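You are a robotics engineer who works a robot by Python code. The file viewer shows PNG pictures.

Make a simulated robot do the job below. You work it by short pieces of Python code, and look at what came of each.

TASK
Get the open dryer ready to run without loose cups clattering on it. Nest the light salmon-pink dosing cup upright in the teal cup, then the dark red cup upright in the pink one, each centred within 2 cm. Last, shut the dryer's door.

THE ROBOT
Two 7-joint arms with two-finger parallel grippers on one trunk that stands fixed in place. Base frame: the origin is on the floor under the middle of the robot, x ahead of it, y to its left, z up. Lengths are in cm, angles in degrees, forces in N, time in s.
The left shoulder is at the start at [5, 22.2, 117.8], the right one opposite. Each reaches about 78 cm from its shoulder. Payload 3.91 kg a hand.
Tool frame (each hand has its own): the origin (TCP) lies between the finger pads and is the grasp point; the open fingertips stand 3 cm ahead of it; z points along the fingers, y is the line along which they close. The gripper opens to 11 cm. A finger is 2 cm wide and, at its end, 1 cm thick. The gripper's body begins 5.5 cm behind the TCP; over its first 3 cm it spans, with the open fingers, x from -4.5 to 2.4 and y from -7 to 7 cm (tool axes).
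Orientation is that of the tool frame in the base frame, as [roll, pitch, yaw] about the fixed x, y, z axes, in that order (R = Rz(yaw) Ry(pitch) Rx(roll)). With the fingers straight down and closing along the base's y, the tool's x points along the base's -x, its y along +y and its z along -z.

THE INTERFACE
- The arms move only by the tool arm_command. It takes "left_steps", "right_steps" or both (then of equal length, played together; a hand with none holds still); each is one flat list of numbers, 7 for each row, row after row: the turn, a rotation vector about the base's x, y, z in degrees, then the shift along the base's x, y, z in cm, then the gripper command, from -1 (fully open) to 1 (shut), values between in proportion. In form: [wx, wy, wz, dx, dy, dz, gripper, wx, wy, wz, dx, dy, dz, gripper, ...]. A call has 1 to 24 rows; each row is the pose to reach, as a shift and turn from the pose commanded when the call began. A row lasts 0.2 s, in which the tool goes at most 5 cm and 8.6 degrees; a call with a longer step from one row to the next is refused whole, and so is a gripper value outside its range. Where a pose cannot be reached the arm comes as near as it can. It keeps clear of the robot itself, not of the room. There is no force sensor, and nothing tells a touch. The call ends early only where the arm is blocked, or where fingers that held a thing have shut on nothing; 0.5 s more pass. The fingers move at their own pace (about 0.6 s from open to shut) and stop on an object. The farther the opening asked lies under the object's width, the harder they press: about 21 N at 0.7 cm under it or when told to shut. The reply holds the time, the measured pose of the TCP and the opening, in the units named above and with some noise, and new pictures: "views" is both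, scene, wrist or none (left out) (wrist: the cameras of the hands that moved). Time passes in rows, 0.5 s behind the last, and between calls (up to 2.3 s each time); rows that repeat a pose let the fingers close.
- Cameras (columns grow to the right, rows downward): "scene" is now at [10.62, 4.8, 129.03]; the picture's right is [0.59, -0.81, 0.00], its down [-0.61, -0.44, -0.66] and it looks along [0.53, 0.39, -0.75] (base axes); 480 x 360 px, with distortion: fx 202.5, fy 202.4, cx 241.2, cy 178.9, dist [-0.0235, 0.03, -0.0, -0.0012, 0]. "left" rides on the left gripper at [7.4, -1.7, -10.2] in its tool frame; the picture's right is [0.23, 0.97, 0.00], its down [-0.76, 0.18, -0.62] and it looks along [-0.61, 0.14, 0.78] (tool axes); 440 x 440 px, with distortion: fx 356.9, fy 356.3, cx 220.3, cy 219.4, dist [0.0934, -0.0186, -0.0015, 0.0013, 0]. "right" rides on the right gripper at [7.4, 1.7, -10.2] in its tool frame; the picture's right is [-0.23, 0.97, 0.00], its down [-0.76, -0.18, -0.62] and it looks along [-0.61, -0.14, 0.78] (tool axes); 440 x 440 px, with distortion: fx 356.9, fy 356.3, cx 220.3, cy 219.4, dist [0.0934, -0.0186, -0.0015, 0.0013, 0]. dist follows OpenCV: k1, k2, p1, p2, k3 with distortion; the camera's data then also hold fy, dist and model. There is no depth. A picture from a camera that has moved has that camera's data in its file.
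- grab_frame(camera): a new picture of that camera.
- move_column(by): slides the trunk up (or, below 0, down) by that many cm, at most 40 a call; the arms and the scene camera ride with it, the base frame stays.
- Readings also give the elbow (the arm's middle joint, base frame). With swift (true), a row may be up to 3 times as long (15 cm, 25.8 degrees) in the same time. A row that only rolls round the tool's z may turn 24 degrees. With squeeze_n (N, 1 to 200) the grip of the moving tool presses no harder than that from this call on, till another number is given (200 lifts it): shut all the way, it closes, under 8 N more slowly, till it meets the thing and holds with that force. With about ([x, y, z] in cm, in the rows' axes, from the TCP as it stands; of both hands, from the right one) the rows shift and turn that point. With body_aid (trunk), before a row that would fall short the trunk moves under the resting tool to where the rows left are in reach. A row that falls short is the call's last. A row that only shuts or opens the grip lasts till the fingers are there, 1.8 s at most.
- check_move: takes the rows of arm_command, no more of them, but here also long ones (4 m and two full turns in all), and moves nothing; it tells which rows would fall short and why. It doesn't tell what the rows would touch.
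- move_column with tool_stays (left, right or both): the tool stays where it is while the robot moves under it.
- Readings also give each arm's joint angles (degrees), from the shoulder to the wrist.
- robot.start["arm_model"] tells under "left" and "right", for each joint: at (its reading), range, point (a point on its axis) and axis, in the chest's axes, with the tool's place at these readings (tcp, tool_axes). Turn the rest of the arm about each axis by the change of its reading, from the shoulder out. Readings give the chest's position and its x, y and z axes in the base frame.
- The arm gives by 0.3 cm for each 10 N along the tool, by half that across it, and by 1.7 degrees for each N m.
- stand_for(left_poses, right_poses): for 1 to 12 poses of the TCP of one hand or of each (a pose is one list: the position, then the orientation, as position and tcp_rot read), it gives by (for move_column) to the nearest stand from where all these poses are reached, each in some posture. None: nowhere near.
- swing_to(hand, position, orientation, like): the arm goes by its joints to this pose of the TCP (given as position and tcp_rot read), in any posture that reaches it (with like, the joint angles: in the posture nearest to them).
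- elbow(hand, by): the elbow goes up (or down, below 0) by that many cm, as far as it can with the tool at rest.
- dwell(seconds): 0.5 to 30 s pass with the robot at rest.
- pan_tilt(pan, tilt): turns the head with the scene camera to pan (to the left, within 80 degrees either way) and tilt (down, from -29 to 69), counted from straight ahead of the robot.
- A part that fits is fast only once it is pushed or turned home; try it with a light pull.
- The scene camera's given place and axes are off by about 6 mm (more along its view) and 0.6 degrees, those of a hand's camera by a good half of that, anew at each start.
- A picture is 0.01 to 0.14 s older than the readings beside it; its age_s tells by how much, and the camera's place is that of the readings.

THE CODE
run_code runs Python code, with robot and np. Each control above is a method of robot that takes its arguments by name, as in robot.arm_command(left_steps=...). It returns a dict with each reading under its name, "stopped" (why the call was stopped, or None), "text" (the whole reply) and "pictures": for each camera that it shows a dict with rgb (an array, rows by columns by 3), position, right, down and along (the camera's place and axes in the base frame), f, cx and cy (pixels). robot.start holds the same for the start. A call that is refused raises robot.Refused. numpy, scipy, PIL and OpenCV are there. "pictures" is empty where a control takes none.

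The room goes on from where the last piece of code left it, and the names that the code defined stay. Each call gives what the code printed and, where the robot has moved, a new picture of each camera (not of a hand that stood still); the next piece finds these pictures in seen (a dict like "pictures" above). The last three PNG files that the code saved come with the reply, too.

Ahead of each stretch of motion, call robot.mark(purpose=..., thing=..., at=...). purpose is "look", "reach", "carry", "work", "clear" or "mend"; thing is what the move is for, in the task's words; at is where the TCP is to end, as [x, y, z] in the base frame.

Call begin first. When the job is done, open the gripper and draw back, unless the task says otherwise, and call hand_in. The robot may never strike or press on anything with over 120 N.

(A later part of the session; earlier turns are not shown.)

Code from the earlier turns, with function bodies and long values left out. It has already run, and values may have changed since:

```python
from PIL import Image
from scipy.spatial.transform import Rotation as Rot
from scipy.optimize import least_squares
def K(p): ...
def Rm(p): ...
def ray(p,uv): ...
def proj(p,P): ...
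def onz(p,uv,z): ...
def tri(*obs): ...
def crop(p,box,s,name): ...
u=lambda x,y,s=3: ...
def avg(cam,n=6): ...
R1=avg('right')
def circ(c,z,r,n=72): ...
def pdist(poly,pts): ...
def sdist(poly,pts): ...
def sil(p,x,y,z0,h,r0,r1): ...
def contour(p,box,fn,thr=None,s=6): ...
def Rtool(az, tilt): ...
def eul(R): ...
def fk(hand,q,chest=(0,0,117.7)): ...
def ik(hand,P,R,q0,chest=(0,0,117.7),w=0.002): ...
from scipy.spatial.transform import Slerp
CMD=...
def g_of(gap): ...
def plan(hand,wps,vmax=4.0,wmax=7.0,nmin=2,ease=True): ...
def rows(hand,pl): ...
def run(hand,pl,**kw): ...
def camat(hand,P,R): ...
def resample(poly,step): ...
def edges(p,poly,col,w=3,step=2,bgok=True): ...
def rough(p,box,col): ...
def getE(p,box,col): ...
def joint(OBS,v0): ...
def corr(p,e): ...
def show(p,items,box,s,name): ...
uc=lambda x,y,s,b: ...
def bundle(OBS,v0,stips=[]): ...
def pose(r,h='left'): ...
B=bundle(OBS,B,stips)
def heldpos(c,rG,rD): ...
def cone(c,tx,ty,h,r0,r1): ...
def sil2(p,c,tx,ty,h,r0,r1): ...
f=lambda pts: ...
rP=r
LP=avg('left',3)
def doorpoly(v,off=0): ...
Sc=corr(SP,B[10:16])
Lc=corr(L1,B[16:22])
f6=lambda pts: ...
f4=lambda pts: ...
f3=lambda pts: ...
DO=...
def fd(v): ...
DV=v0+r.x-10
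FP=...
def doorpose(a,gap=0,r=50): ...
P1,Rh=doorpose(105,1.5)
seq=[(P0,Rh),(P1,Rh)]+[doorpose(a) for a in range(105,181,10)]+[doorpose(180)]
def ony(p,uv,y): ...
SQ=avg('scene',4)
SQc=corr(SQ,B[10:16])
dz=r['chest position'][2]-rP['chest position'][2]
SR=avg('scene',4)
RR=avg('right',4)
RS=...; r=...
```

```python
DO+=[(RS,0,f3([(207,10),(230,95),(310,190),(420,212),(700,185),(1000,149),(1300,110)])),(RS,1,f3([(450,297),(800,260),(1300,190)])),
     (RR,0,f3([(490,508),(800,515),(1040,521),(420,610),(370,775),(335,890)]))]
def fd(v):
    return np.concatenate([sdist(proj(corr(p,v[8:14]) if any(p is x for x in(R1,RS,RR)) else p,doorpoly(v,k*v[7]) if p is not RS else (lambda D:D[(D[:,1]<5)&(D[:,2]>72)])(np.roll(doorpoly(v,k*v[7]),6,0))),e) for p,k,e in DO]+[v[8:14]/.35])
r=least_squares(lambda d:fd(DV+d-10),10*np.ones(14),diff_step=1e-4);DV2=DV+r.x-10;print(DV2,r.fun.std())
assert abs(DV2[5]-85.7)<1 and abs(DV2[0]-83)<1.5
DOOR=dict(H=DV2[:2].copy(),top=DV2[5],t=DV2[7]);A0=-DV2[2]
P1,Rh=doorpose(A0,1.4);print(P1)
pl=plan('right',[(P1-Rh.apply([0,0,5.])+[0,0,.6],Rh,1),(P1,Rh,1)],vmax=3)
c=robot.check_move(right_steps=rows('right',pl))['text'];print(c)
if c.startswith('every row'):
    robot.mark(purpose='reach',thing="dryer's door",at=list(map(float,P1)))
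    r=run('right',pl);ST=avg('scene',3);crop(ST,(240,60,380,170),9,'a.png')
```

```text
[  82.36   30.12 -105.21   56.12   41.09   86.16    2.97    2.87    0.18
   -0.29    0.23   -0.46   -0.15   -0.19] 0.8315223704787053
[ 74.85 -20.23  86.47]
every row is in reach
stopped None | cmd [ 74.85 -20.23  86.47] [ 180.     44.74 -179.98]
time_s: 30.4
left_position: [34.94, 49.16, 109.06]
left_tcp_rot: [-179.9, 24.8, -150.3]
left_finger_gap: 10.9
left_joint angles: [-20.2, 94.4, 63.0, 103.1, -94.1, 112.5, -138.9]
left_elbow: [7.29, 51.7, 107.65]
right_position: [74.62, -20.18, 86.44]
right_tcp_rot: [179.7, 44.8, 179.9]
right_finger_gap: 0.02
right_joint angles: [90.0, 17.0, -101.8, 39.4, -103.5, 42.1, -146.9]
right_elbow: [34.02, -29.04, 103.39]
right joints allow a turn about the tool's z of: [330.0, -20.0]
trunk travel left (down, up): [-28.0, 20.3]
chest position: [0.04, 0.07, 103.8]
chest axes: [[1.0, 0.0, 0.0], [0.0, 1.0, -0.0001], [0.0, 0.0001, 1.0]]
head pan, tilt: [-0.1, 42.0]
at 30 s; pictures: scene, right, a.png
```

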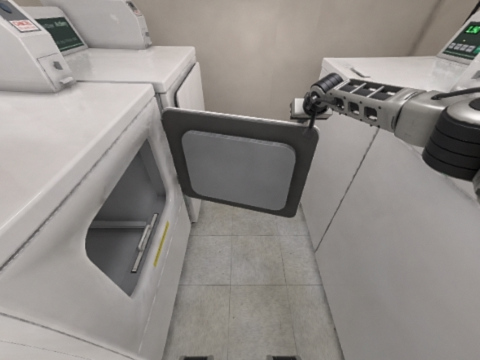

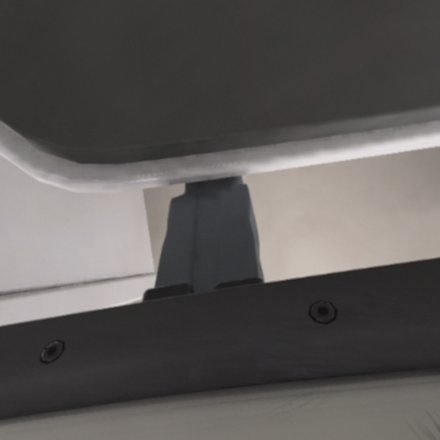

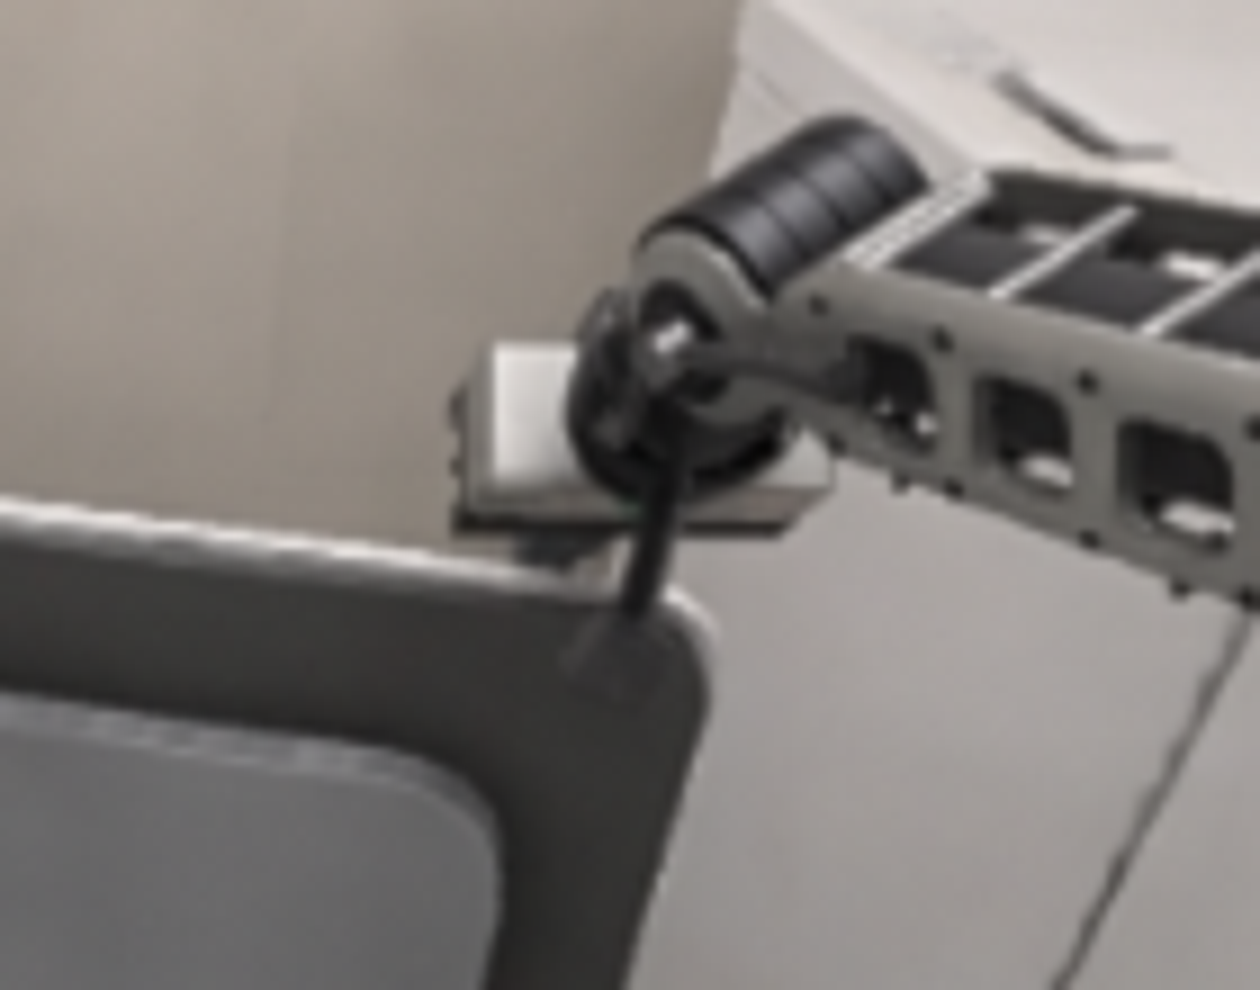

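```python
RT=avg('right',3);q=corr(RT,DV2[8:14])
th=np.radians(DV2[2]);n=np.array([-np.sin(th),np.cos(th),0]);H3=np.r_[DV2[:2],0]
for uv,off in(((300,167),DV2[7]),((400,152),DV2[7]),((300,137),0),((150,160),0)):
    for c in(q,RT):
        o,d=ray(c,uv);print(o+d*(off-(o-H3)@n)/(d@n),end=' ')
    print()
DOOR['top']=85.8
v=np.r_[.35,.55,.8,np.ones(17),.85,.65,.45,.25];aa=(A0-1.5)+np.cumsum(v)/v.sum()*(172-(A0-1.5))
plS=[(*doorpose(a),1) for a in aa]
Ps=np.array([CMD['right'][0]]+[p[0] for p in plS]);Rs=Rot.concatenate([CMD['right'][1]]+[p[1] for p in plS])
print(np.linalg.norm(np.diff(Ps,axis=0),axis=1),np.degrees((Rs[1:]*Rs[:-1].inv()).magnitude()));print(Ps[[0,1,2,3,12,-1]])
print(robot.check_move(right_steps=rows('right',plS))['text'])
```

```text
[ 72.44 -17.3   85.86] [ 72.38 -17.53  86.17] 
[ 73.2  -14.54  85.85] [ 73.14 -14.73  86.16] 
[ 69.41 -17.52  86.02] [ 69.35 -17.73  86.3 ] 
[ 68.67 -20.25  86.09] [ 68.59 -20.52  86.37] 
[1.15 1.49 2.27 2.79 2.82 2.85 2.91 2.9  2.97 3.   3.03 3.05 3.09 3.13
 2.76 2.79 2.83 2.78 2.74 2.76 2.36 1.81 1.26 0.7 ] [0.26 2.07 3.2  3.81 3.5  3.07 2.87 3.47 3.94 4.22 4.3  4.19 4.1  4.68
 5.15 5.31 5.13 4.59 3.8  3.55 2.9  2.13 1.42 0.77]
[[ 74.85 -20.23  86.47]
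 [ 73.81 -19.9   86.12]
 [ 72.34 -19.69  86.03]
 [ 70.12 -19.27  85.89]
 [ 47.12  -7.17  85.01]
 [ 32.61  17.39  84.1 ]]
every row is in reach
at 30 s; pictures: scene
```

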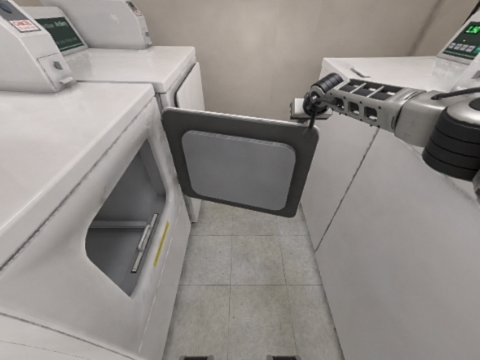

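```python
DOOR['top']=86.0
plS=[(*doorpose(a),1) for a in aa]
robot.mark(purpose='work',thing="dryer's door",at=list(map(float,doorpose(180)[0])))
r=run('right',plS);rU=r
SU=avg('scene',4);RU=avg('right',4);crop(SU,(0,40,300,360),4,'a.png');crop(RU,(0,0,440,340),3,'b.png')
```

```text
stopped None | cmd [32.61 17.39 84.3 ] [-180.     40.08 -114.72]
time_s: 35.5
left_position: [34.95, 49.15, 109.07]
left_tcp_rot: [-179.9, 24.8, -150.3]
left_finger_gap: 10.9
left_joint angles: [-20.1, 94.9, 63.1, 102.6, -93.9, 112.7, -139.0]
left_elbow: [7.56, 51.66, 107.11]
right_position: [32.51, 17.43, 84.36]
right_tcp_rot: [179.7, 40.0, -114.8]
right_finger_gap: 0.02
right_joint angles: [94.3, 1.3, -102.2, 110.7, -124.8, 51.2, -120.5]
right_elbow: [34.88, -20.93, 105.34]
right joints allow a turn about the tool's z of: [250.0, -110.0]
trunk travel left (down, up): [-28.0, 20.3]
chest position: [0.01, -0.1, 103.45]
chest axes: [[1.0, 0.0, 0.0], [0.0, 1.0, 0.0], [0.0, 0.0, 1.0]]
head pan, tilt: [-0.1, 42.0]
at 36 s; pictures: scene, right, a.png, b.png
```

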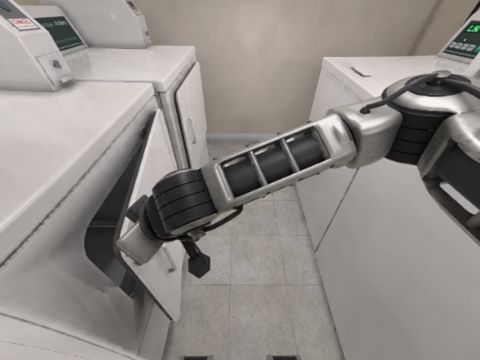

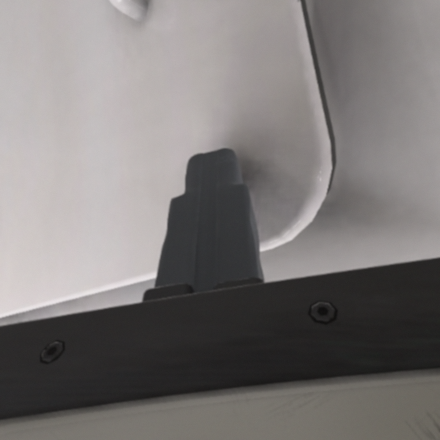

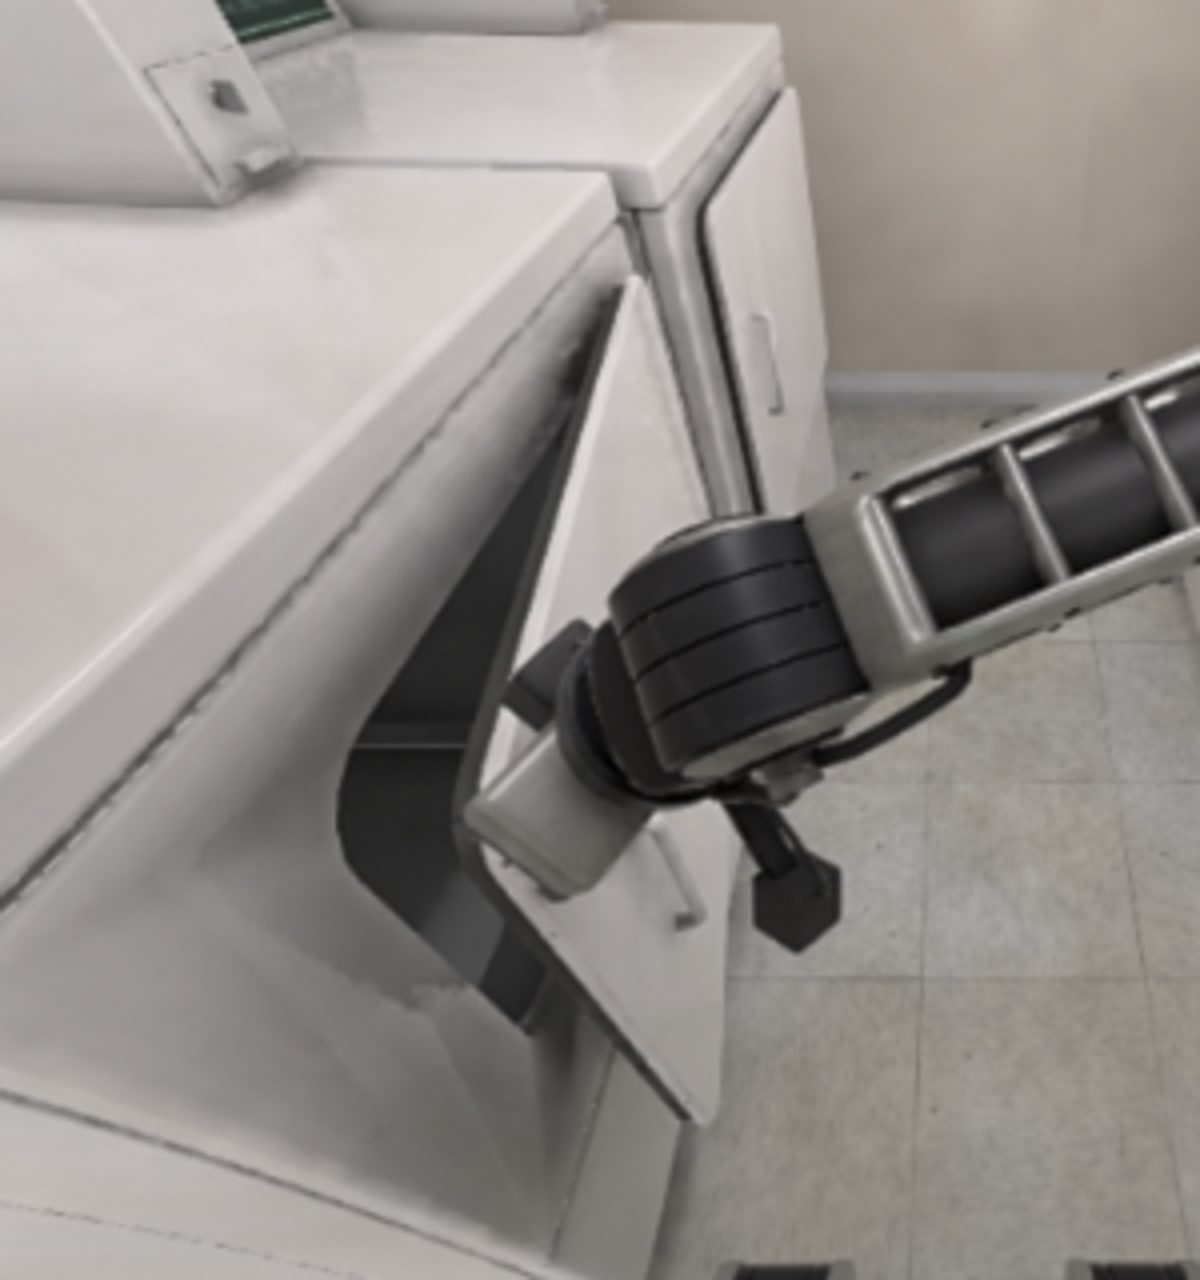

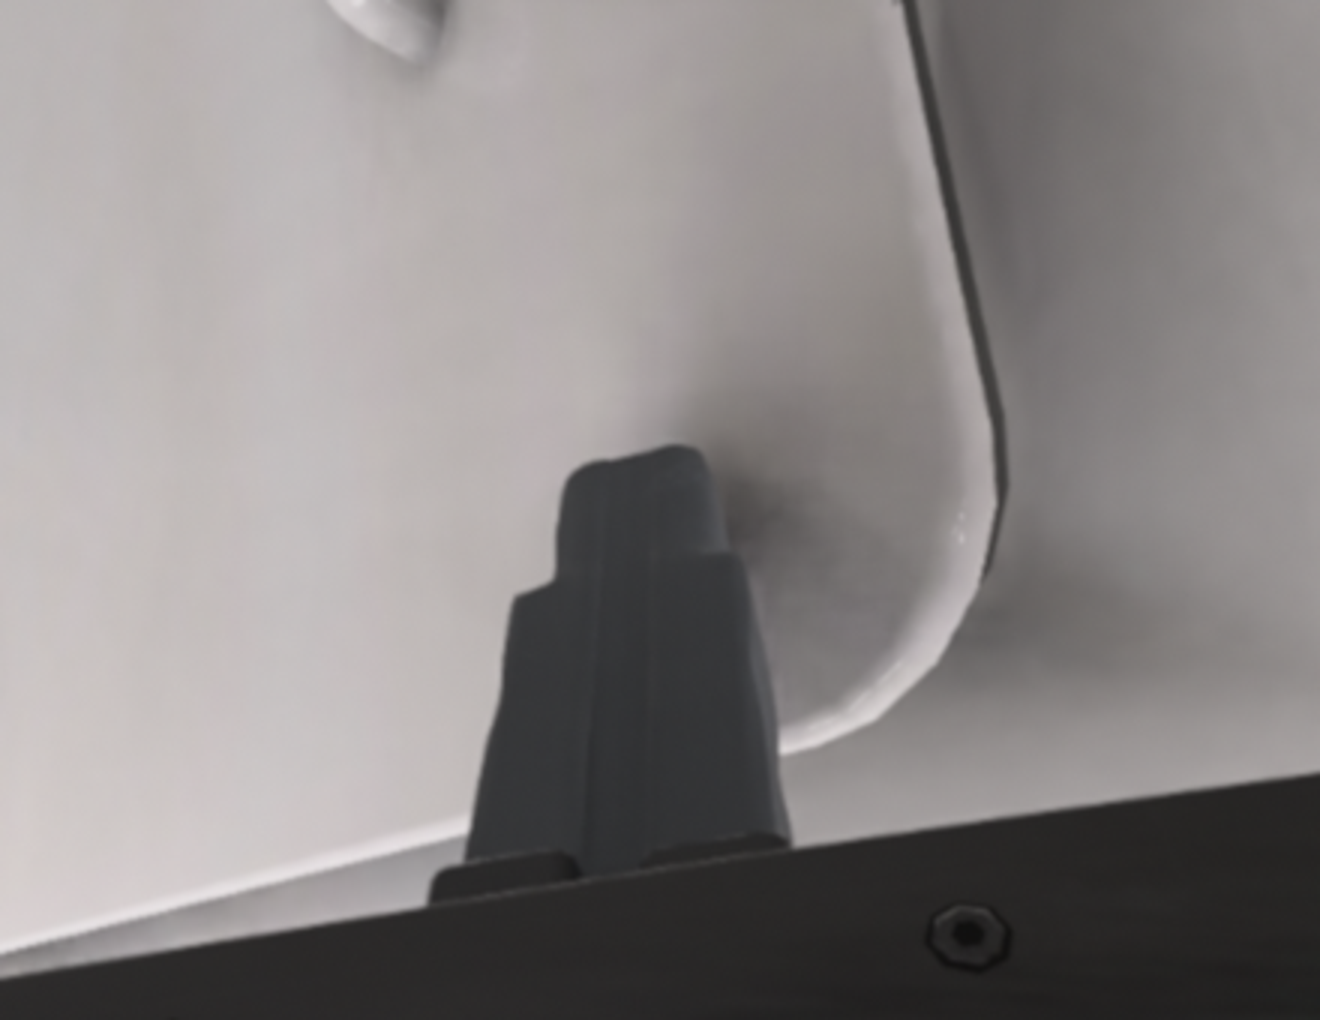

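```python
q=corr(SU,B[10:16]);g=lambda x,y:uc(x,y,4,(0,40))
a,b=onz(q,g(622,295),86),onz(q,g(482,770),86);print('outer/white edge',a,b,np.degrees(np.arctan2(*(b-a)[1::-1])))
a,b=onz(q,g(565,440),86),onz(q,g(460,765),86);print('inner edge',a,b,np.degrees(np.arctan2(*(b-a)[1::-1])))
a,b=onz(q,g(603,178),92.3),onz(q,g(10,740),92.3);print('top front',a,b,np.degrees(np.arctan2(*(b-a)[1::-1])))
Pm,Rr=pose(rU,'right');W=Pm+Rr.apply(FP);print('tip',W[W[:,1].argmax()])
Pe,Re=doorpose(180);W=Pe+Re.apply(FP);print(Pe,W[W[:,1].argmax()])
for c,pts in((corr(RR,DV2[8:14]),[u(1020,30),u(1022,400)]),(Lc,[u(722,85),u(607,549)])):print([onz(c,p,1.5) for p in pts])
print('yellow',tri((Sc,u(779,602)),(Lc,u(644,543)),(corr(R1,DV2[8:14]),u(1089,262)),(corr(RR,DV2[8:14]),u(1146,326))))
```

```text
outer/white edge [78.34 29.18 86.  ] [31.79 20.48 86.  ] -169.41166809906045
inner edge [56.55 26.03 86.  ] [32.04 21.52 86.  ] -169.57609537055927
top front [88.5  32.26 92.3 ] [29.13 32.2  92.3 ] -179.93704371910312
tip [32.72 20.3  82.71]
[31.64 24.25 84.12] [31.66 27.25 82.71]
[array([52.5 , 33.43,  1.5 ]), array([90.47, 33.2 ,  1.5 ])]
[array([32.47, 33.09,  1.5 ]), array([92.97, 32.84,  1.5 ])]
yellow (array([65.83, 32.7 , 40.4 ]), [0.23, 0.34, 0.33, 0.17])
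at 36 s; pictures: none, as the robot has not moved
```

```python
Re=Rtool(78,48)
def pushpose(y):
    W=Re.apply(FP);return np.array([32.3,y,82.7])-W[W[:,1].argmax()]
Pe=pushpose(30.0);Pc,Rc,_=CMD['right'];sl=Slerp([0,1],Rot.concatenate([Rc,Re]))
v=np.array([.8,1.4,1.6,1.5,1.3,1,.8,.6,.45,.3]);t=np.cumsum(v)/v.sum()
W0=np.array([32.72,20.3,82.7]);ft=FP[Re.apply(FP)[:,1].argmax()]
pl=[]
for s in t:
    R=sl(min(1,s/.75));pl.append((W0+(np.array([32.3,30.0,82.7])-W0)*s-R.apply(ft),R,1))
c=robot.check_move(right_steps=rows('right',pl))['text'];print(c)
if c.startswith('every row'):
    robot.mark(purpose='work',thing="dryer's door",at=list(map(float,Pe)))
    r=run('right',pl);rV=r
    SV=avg('scene',4);RV=avg('right',4);crop(SV,(0,40,300,360),4,'a.png');crop(RV,(0,0,440,340),3,'b.png')
```

```text
every row is in reach
stopped None | cmd [32.68 26.96 83.96] [-180.   48. -102.]
time_s: 37.9
left_position: [34.94, 49.16, 109.06]
left_tcp_rot: [-179.9, 24.8, -150.3]
left_finger_gap: 10.9
left_joint angles: [-20.1, 94.9, 63.1, 102.6, -93.9, 112.7, -139.0]
left_elbow: [7.56, 51.66, 107.11]
right_position: [32.56, 26.98, 83.97]
right_tcp_rot: [179.6, 47.9, -102.2]
right_finger_gap: 0.02
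right_joint angles: [90.8, -10.8, -103.3, 92.0, -121.7, 35.7, -135.8]
right_elbow: [33.65, -14.59, 103.77]
right joints allow a turn about the tool's z of: [220.0, -80.0]
trunk travel left (down, up): [-28.0, 20.3]
chest position: [0.01, -0.1, 103.45]
chest axes: [[1.0, 0.0, 0.0], [0.0, 1.0, -0.0001], [0.0, 0.0001, 1.0]]
head pan, tilt: [-0.1, 42.0]
at 38 s; pictures: scene, right, a.png, b.png
```

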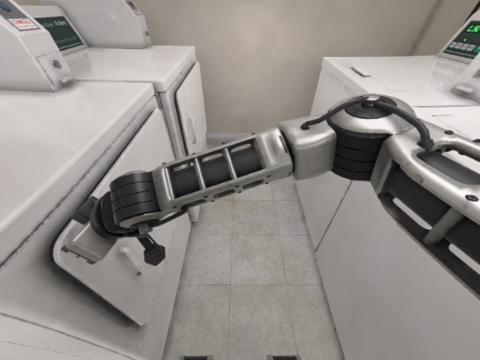

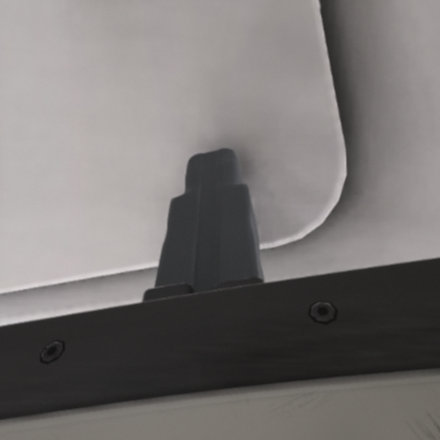

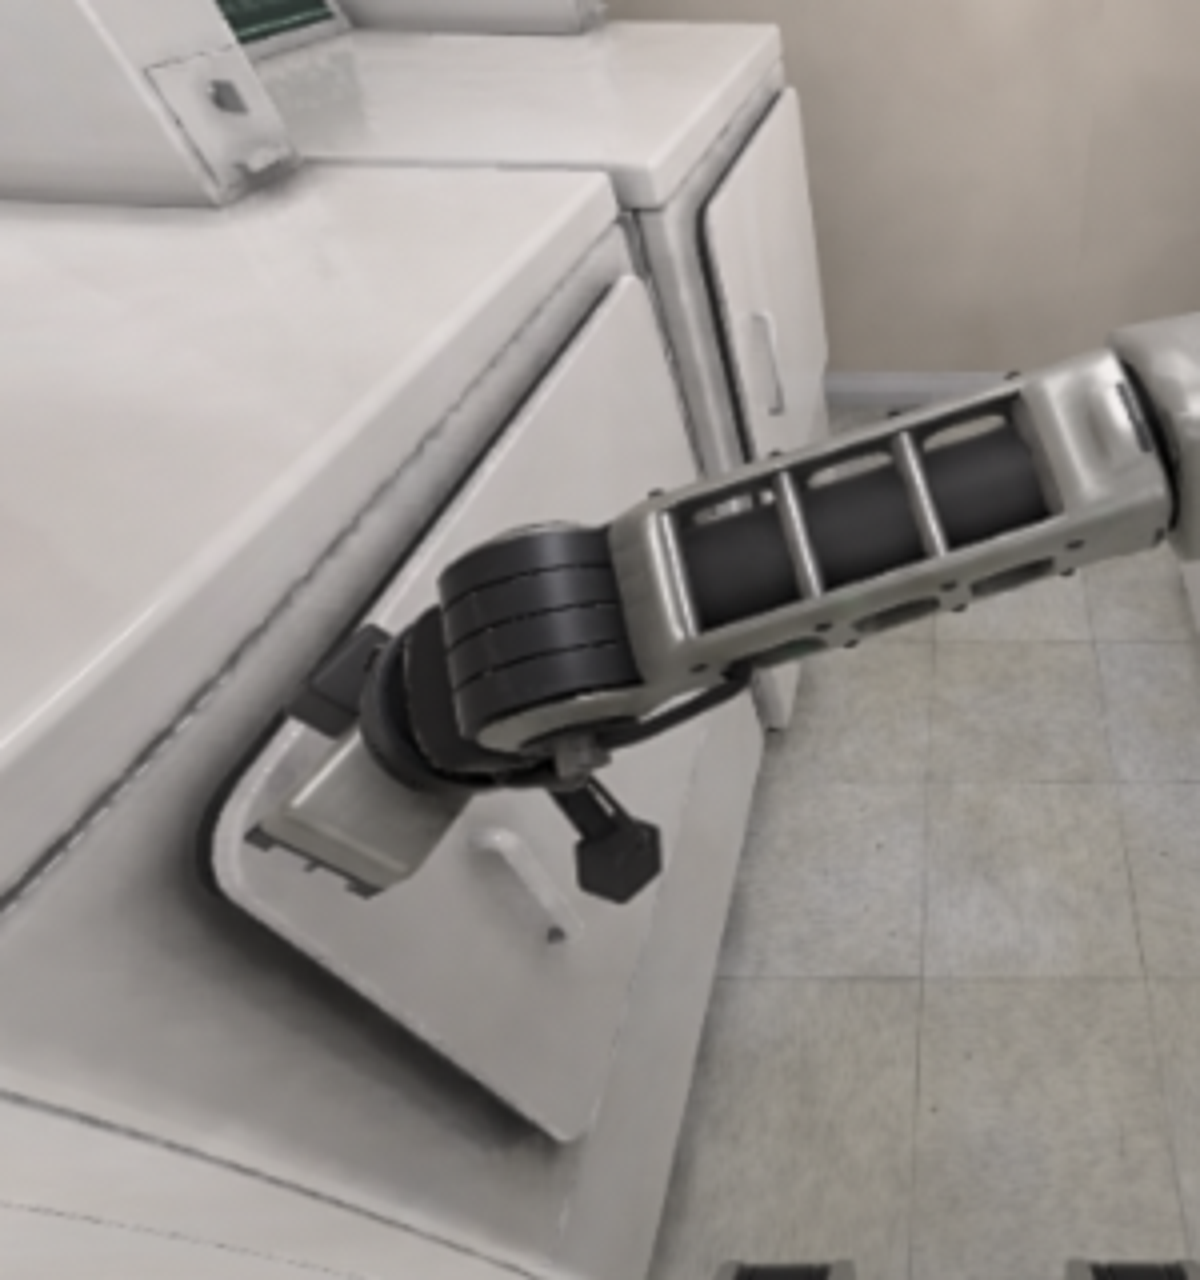

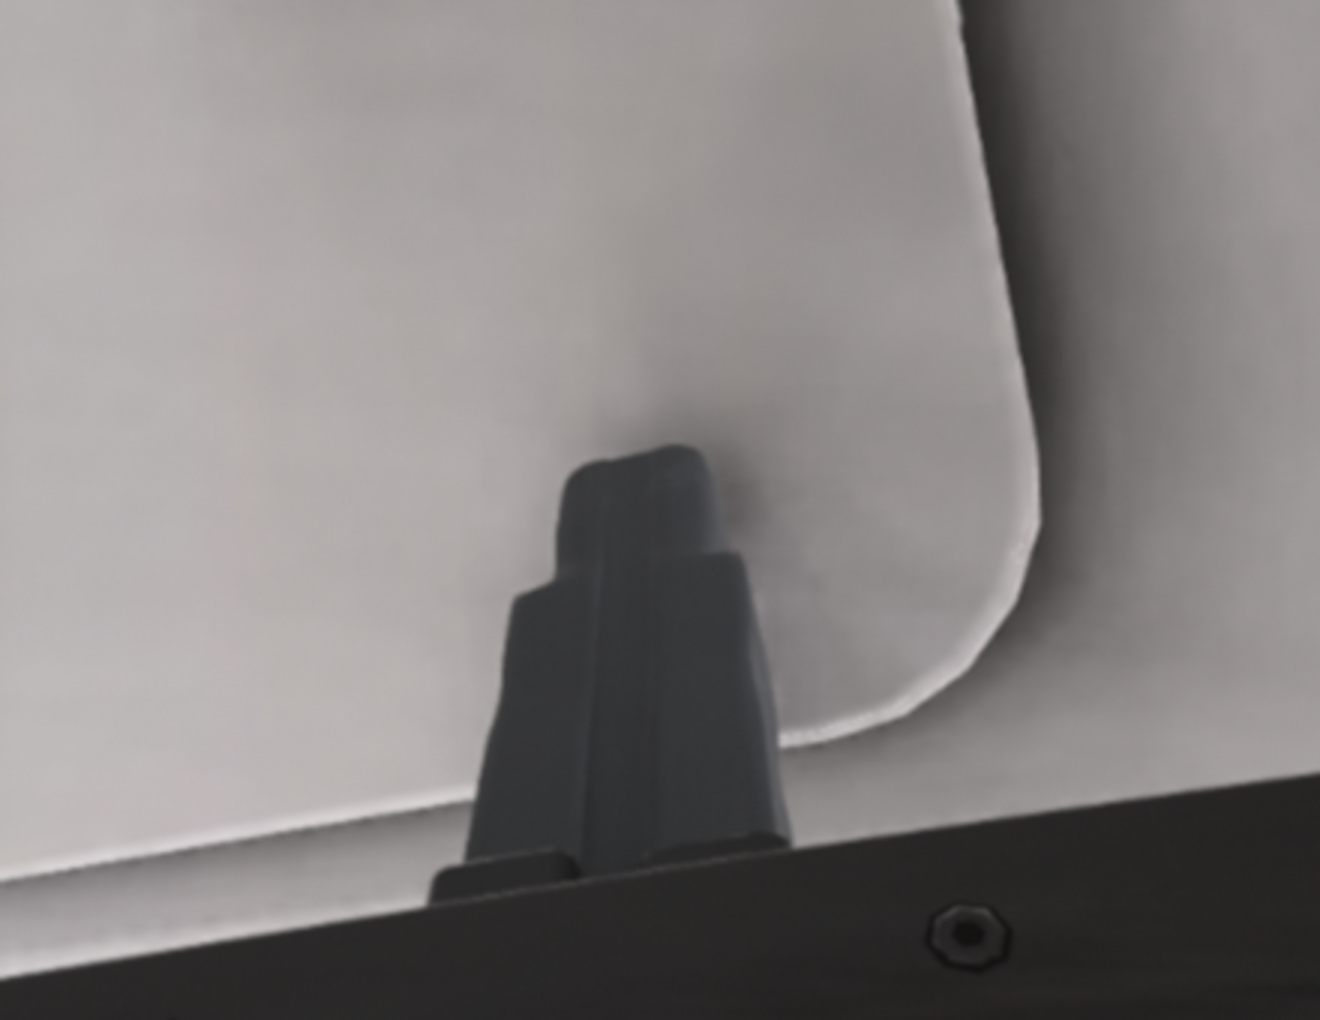

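```python
q=corr(SV,B[10:16])
a,b=onz(q,g(615,288),86),onz(q,g(240,780),86);print('white edge',a,b,np.degrees(np.arctan2(*(b-a)[1::-1])))
Pe2=CMD['right'][0]+[0,.8,0]
robot.mark(purpose='work',thing="dryer's door",at=list(map(float,Pe2)))
r=run('right',[(Pe2-[0,.4,0],Re,1),(Pe2,Re,1)]);rW=r
SW=avg('scene',4);RW=avg('right',4)
Image.fromarray(np.hstack([SV['rgb'][90:340,20:190],SW['rgb'][90:340,20:190]])).resize((1360,1000),Image.BICUBIC).save('a.png')
Image.fromarray(np.hstack([RV['rgb'][:330],RW['rgb'][:330]])).resize((1408,528),Image.BICUBIC).save('b.png')
```

```text
white edge [79.76 30.25 86.  ] [31.39 30.26 86.  ] 179.97941378233713
stopped None | cmd [32.68 27.76 83.96] [-180.   48. -102.]
time_s: 38.4
left_position: [34.95, 48.99, 109.21]
left_tcp_rot: [-180.0, 25.0, -150.2]
left_finger_gap: 10.9
left_joint angles: [-20.1, 94.9, 63.1, 102.6, -93.9, 112.7, -139.0]
left_elbow: [7.56, 51.66, 107.11]
right_position: [32.54, 26.96, 83.94]
right_tcp_rot: [179.8, 47.6, -102.3]
right_finger_gap: 0.02
right_joint angles: [91.0, -11.6, -103.3, 91.0, -120.7, 35.9, -136.4]
right_elbow: [33.93, -14.44, 103.51]
right joints allow a turn about the tool's z of: [200.0, -70.0]
trunk travel left (down, up): [-28.0, 20.3]
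chest position: [-0.02, -0.13, 103.49]
chest axes: [[1.0, -0.0001, 0.0003], [0.0001, 1.0, 0.0016], [-0.0003, -0.0016, 1.0]]
head pan, tilt: [-0.1, 42.0]
at 38 s; pictures: scene, a.png, b.png
```

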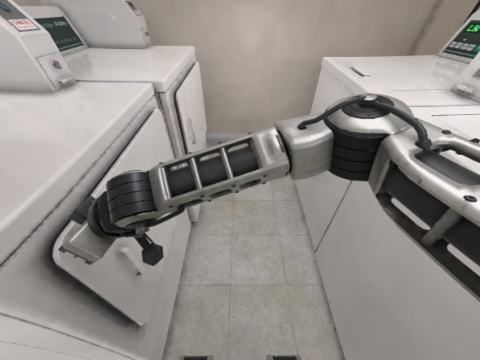

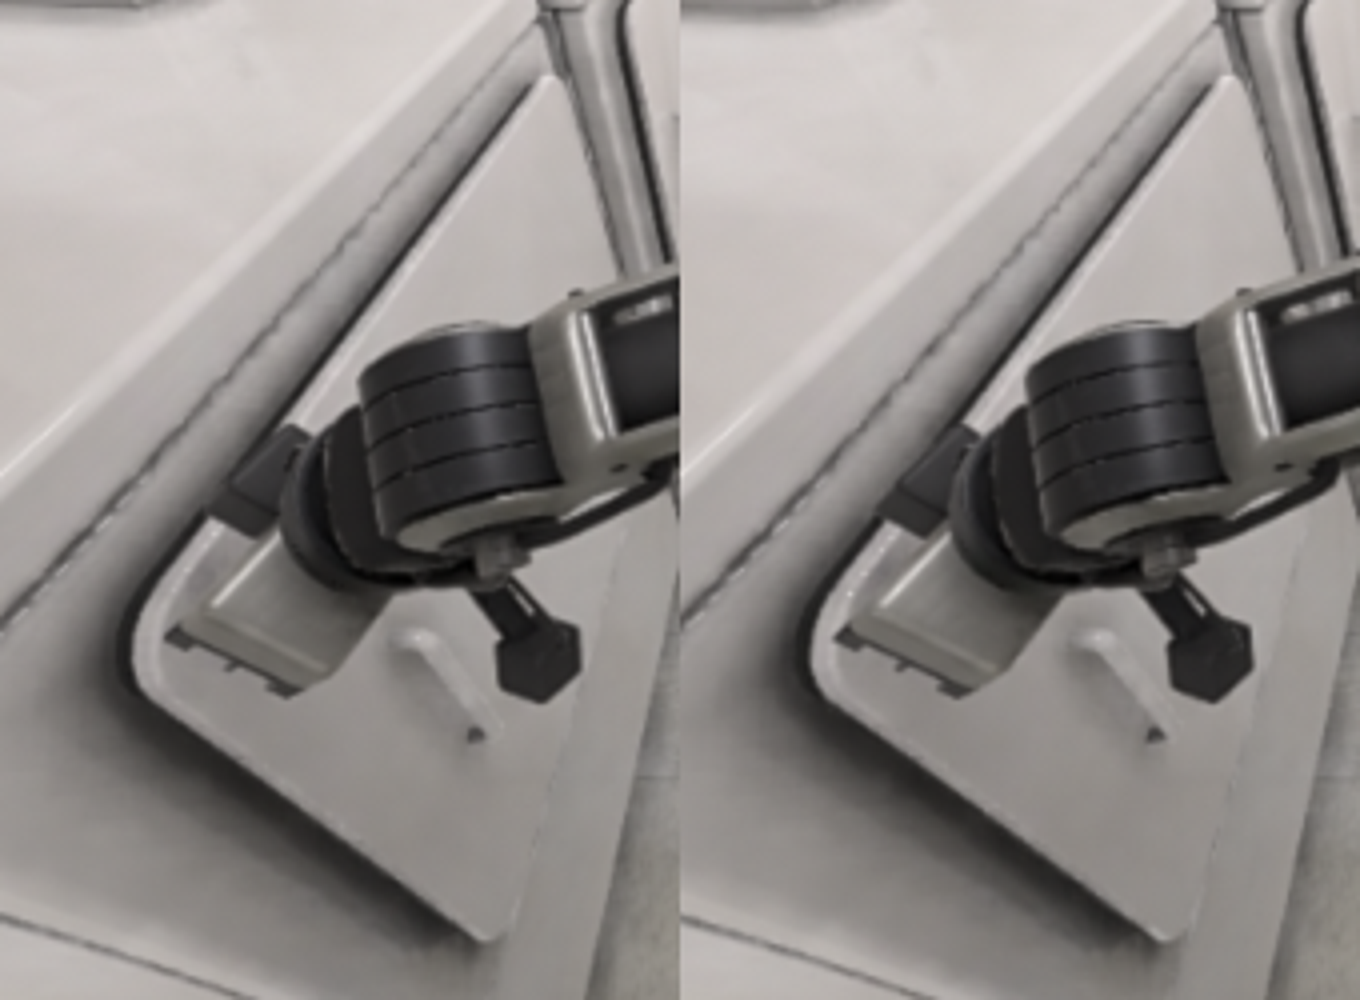

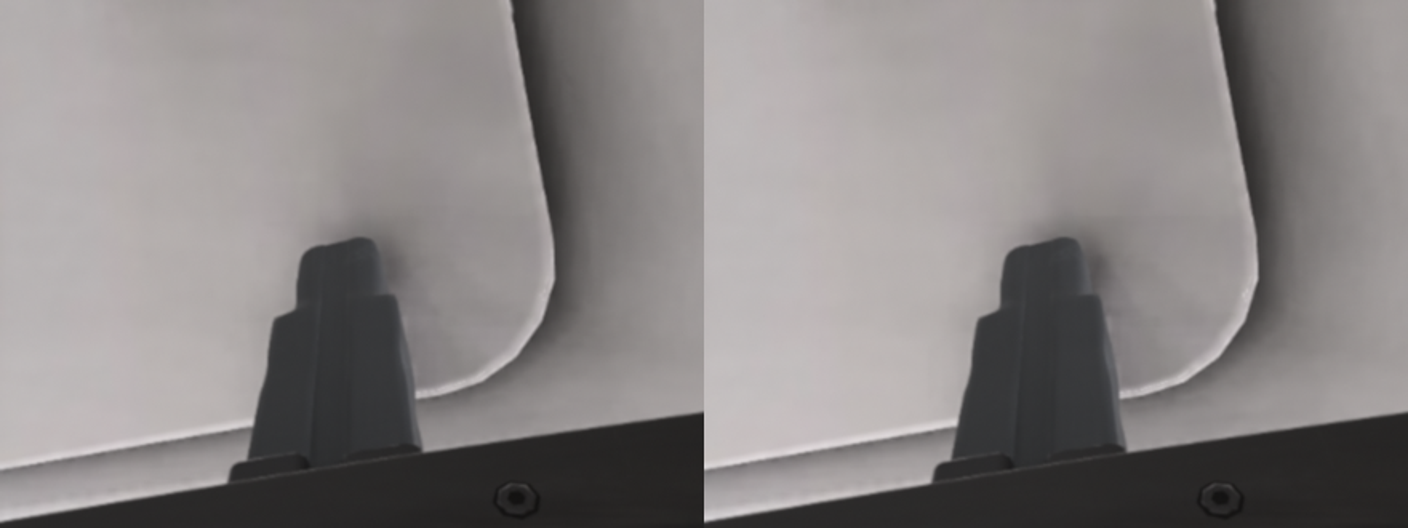

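```python
Pb=np.array([33,12,92.])
pl=plan('right',[(Pe2+[0,-4,.5],Re,.8),(Pb,Rtool(65,40),-1)],vmax=3.5)
c=robot.check_move(right_steps=rows('right',pl))['text'];print(c)
if c.startswith('every row'):
    robot.mark(purpose='clear',thing="dryer's door",at=list(map(float,Pb)))
    r=run('right',pl)
    SX=avg('scene',5);LX=avg('left',4)
    Image.fromarray(np.hstack([SW['rgb'][90:340,20:190],SX['rgb'][90:340,20:190]])).resize((1360,1000),Image.BICUBIC).save('a.png')
    for p,nm,box in((LP,'b.png',(160,15,300,195)),(LX,'c.png',(140,115,300,290))):
        q=corr(p,B[16:22]);it=[]
        for n,dz in(('teal',0),('pink',4.55),('red',9.1)):
            e=edges(p,sil(q,49.1,59.65,B[0]+dz-.1,*B[1:4]),n,w=4)
            s=least_squares(lambda v:sdist(sil(q,*v,B[0]+dz-.1,*B[1:4]),e),[49.1,59.65],diff_step=1e-5,loss='cauchy',f_scale=.5);print(n,s.x,len(e))
            it.append((proj(q,circ((49.1,59.65),B[0]+dz-.1+B[1],2.95)),(255,255,0),1))
        show(p,it,box,5,nm)
```

```text
every row is in reach
stopped None | cmd [33. 12. 92.] [ 180.   40. -115.]
time_s: 40.3
left_position: [34.89, 49.27, 109.0]
left_tcp_rot: [-179.9, 24.8, -150.3]
left_finger_gap: 10.9
left_joint angles: [-20.1, 94.9, 63.1, 102.6, -93.9, 112.7, -139.0]
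left_elbow: [7.56, 51.66, 107.11]
right_position: [32.82, 11.94, 92.24]
right_tcp_rot: [179.9, 40.3, -115.1]
right_finger_gap: 10.99
right_joint angles: [105.3, 13.4, -95.9, 120.6, -110.2, 52.4, -126.0]
right_elbow: [33.37, -27.07, 110.92]
right joints allow a turn about the tool's z of: [350.0, -130.0]
trunk travel left (down, up): [-28.0, 20.3]
chest position: [-0.02, -0.02, 103.44]
chest axes: [[1.0, 0.0, 0.0], [0.0, 1.0, -0.0001], [0.0, 0.0001, 1.0]]
head pan, tilt: [-0.1, 42.0]
teal [49.12 59.72] 65
pink [49.27 59.82] 50
red [49.28 59.79] 98
teal [48.99 59.51] 81
pink [48.74 59.25] 57
red [47.66 58.7 ] 44
at 40 s; pictures: scene, right, a.png, b.png, c.png
```

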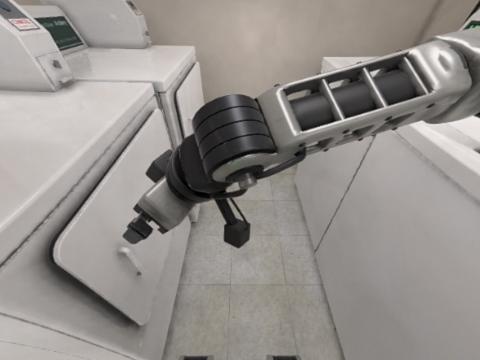

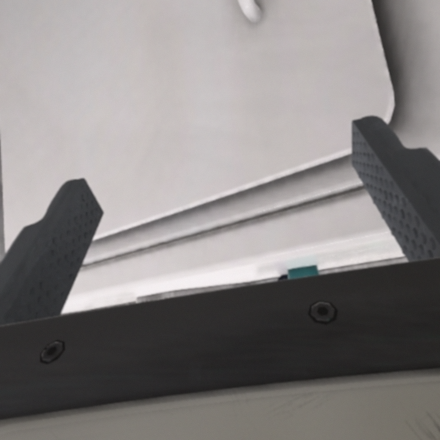

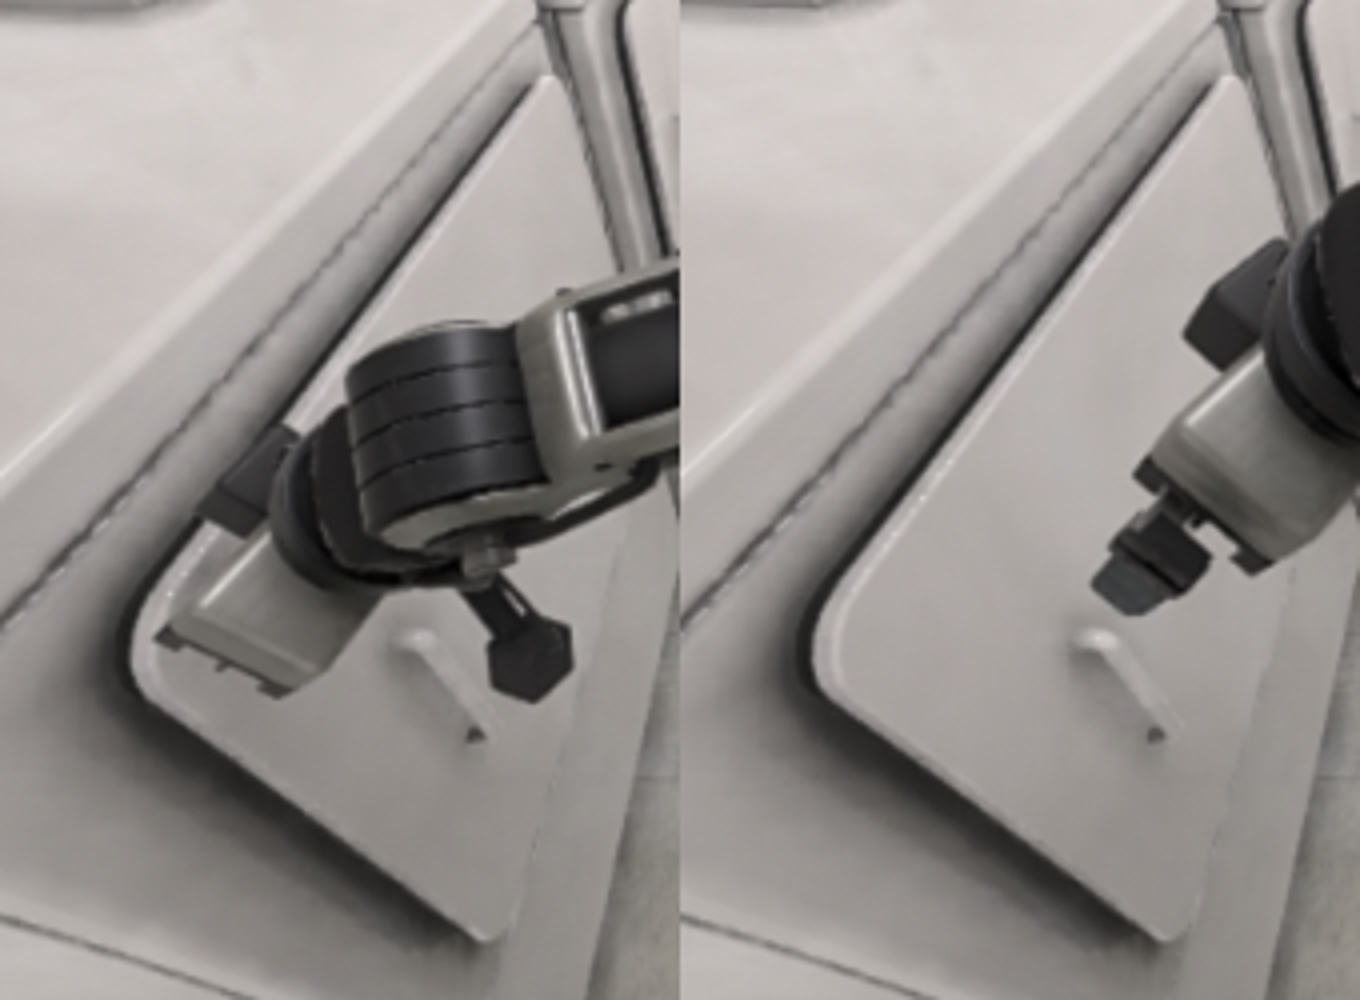

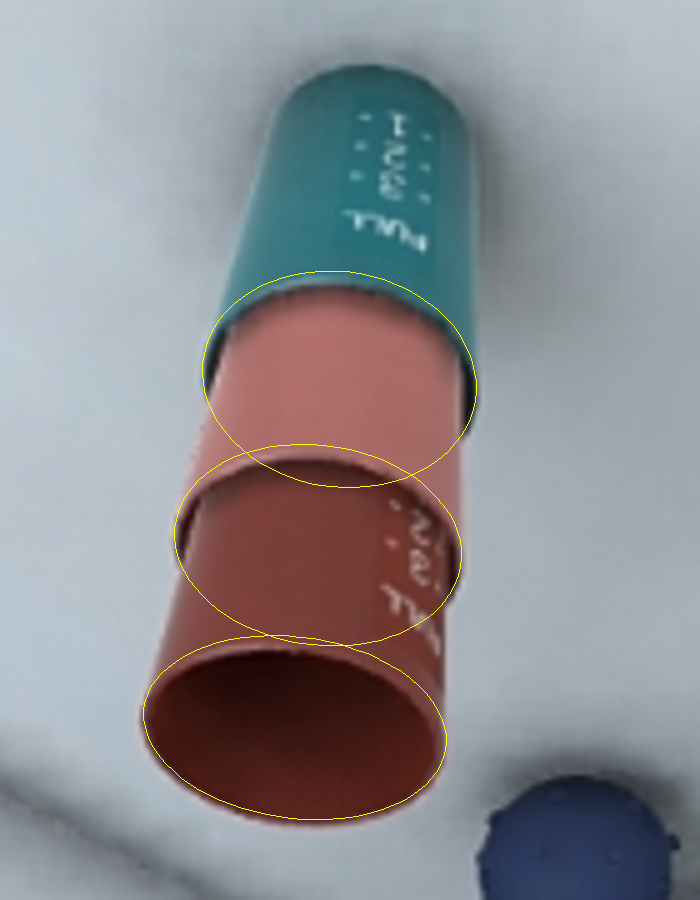

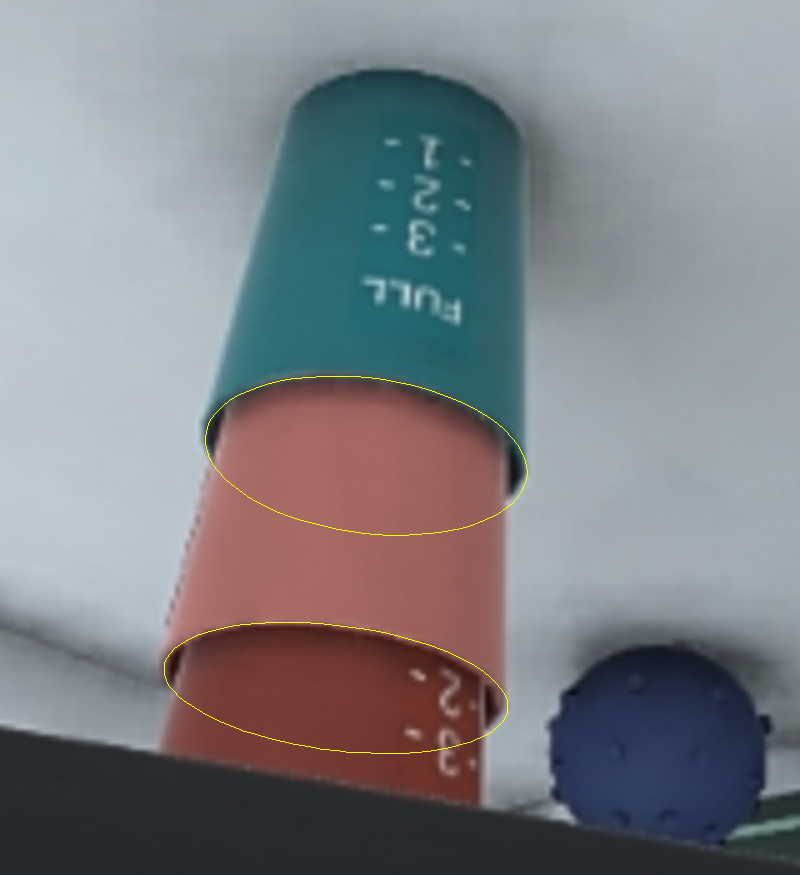

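Request:
hand_in()

```text
Handed in.
```

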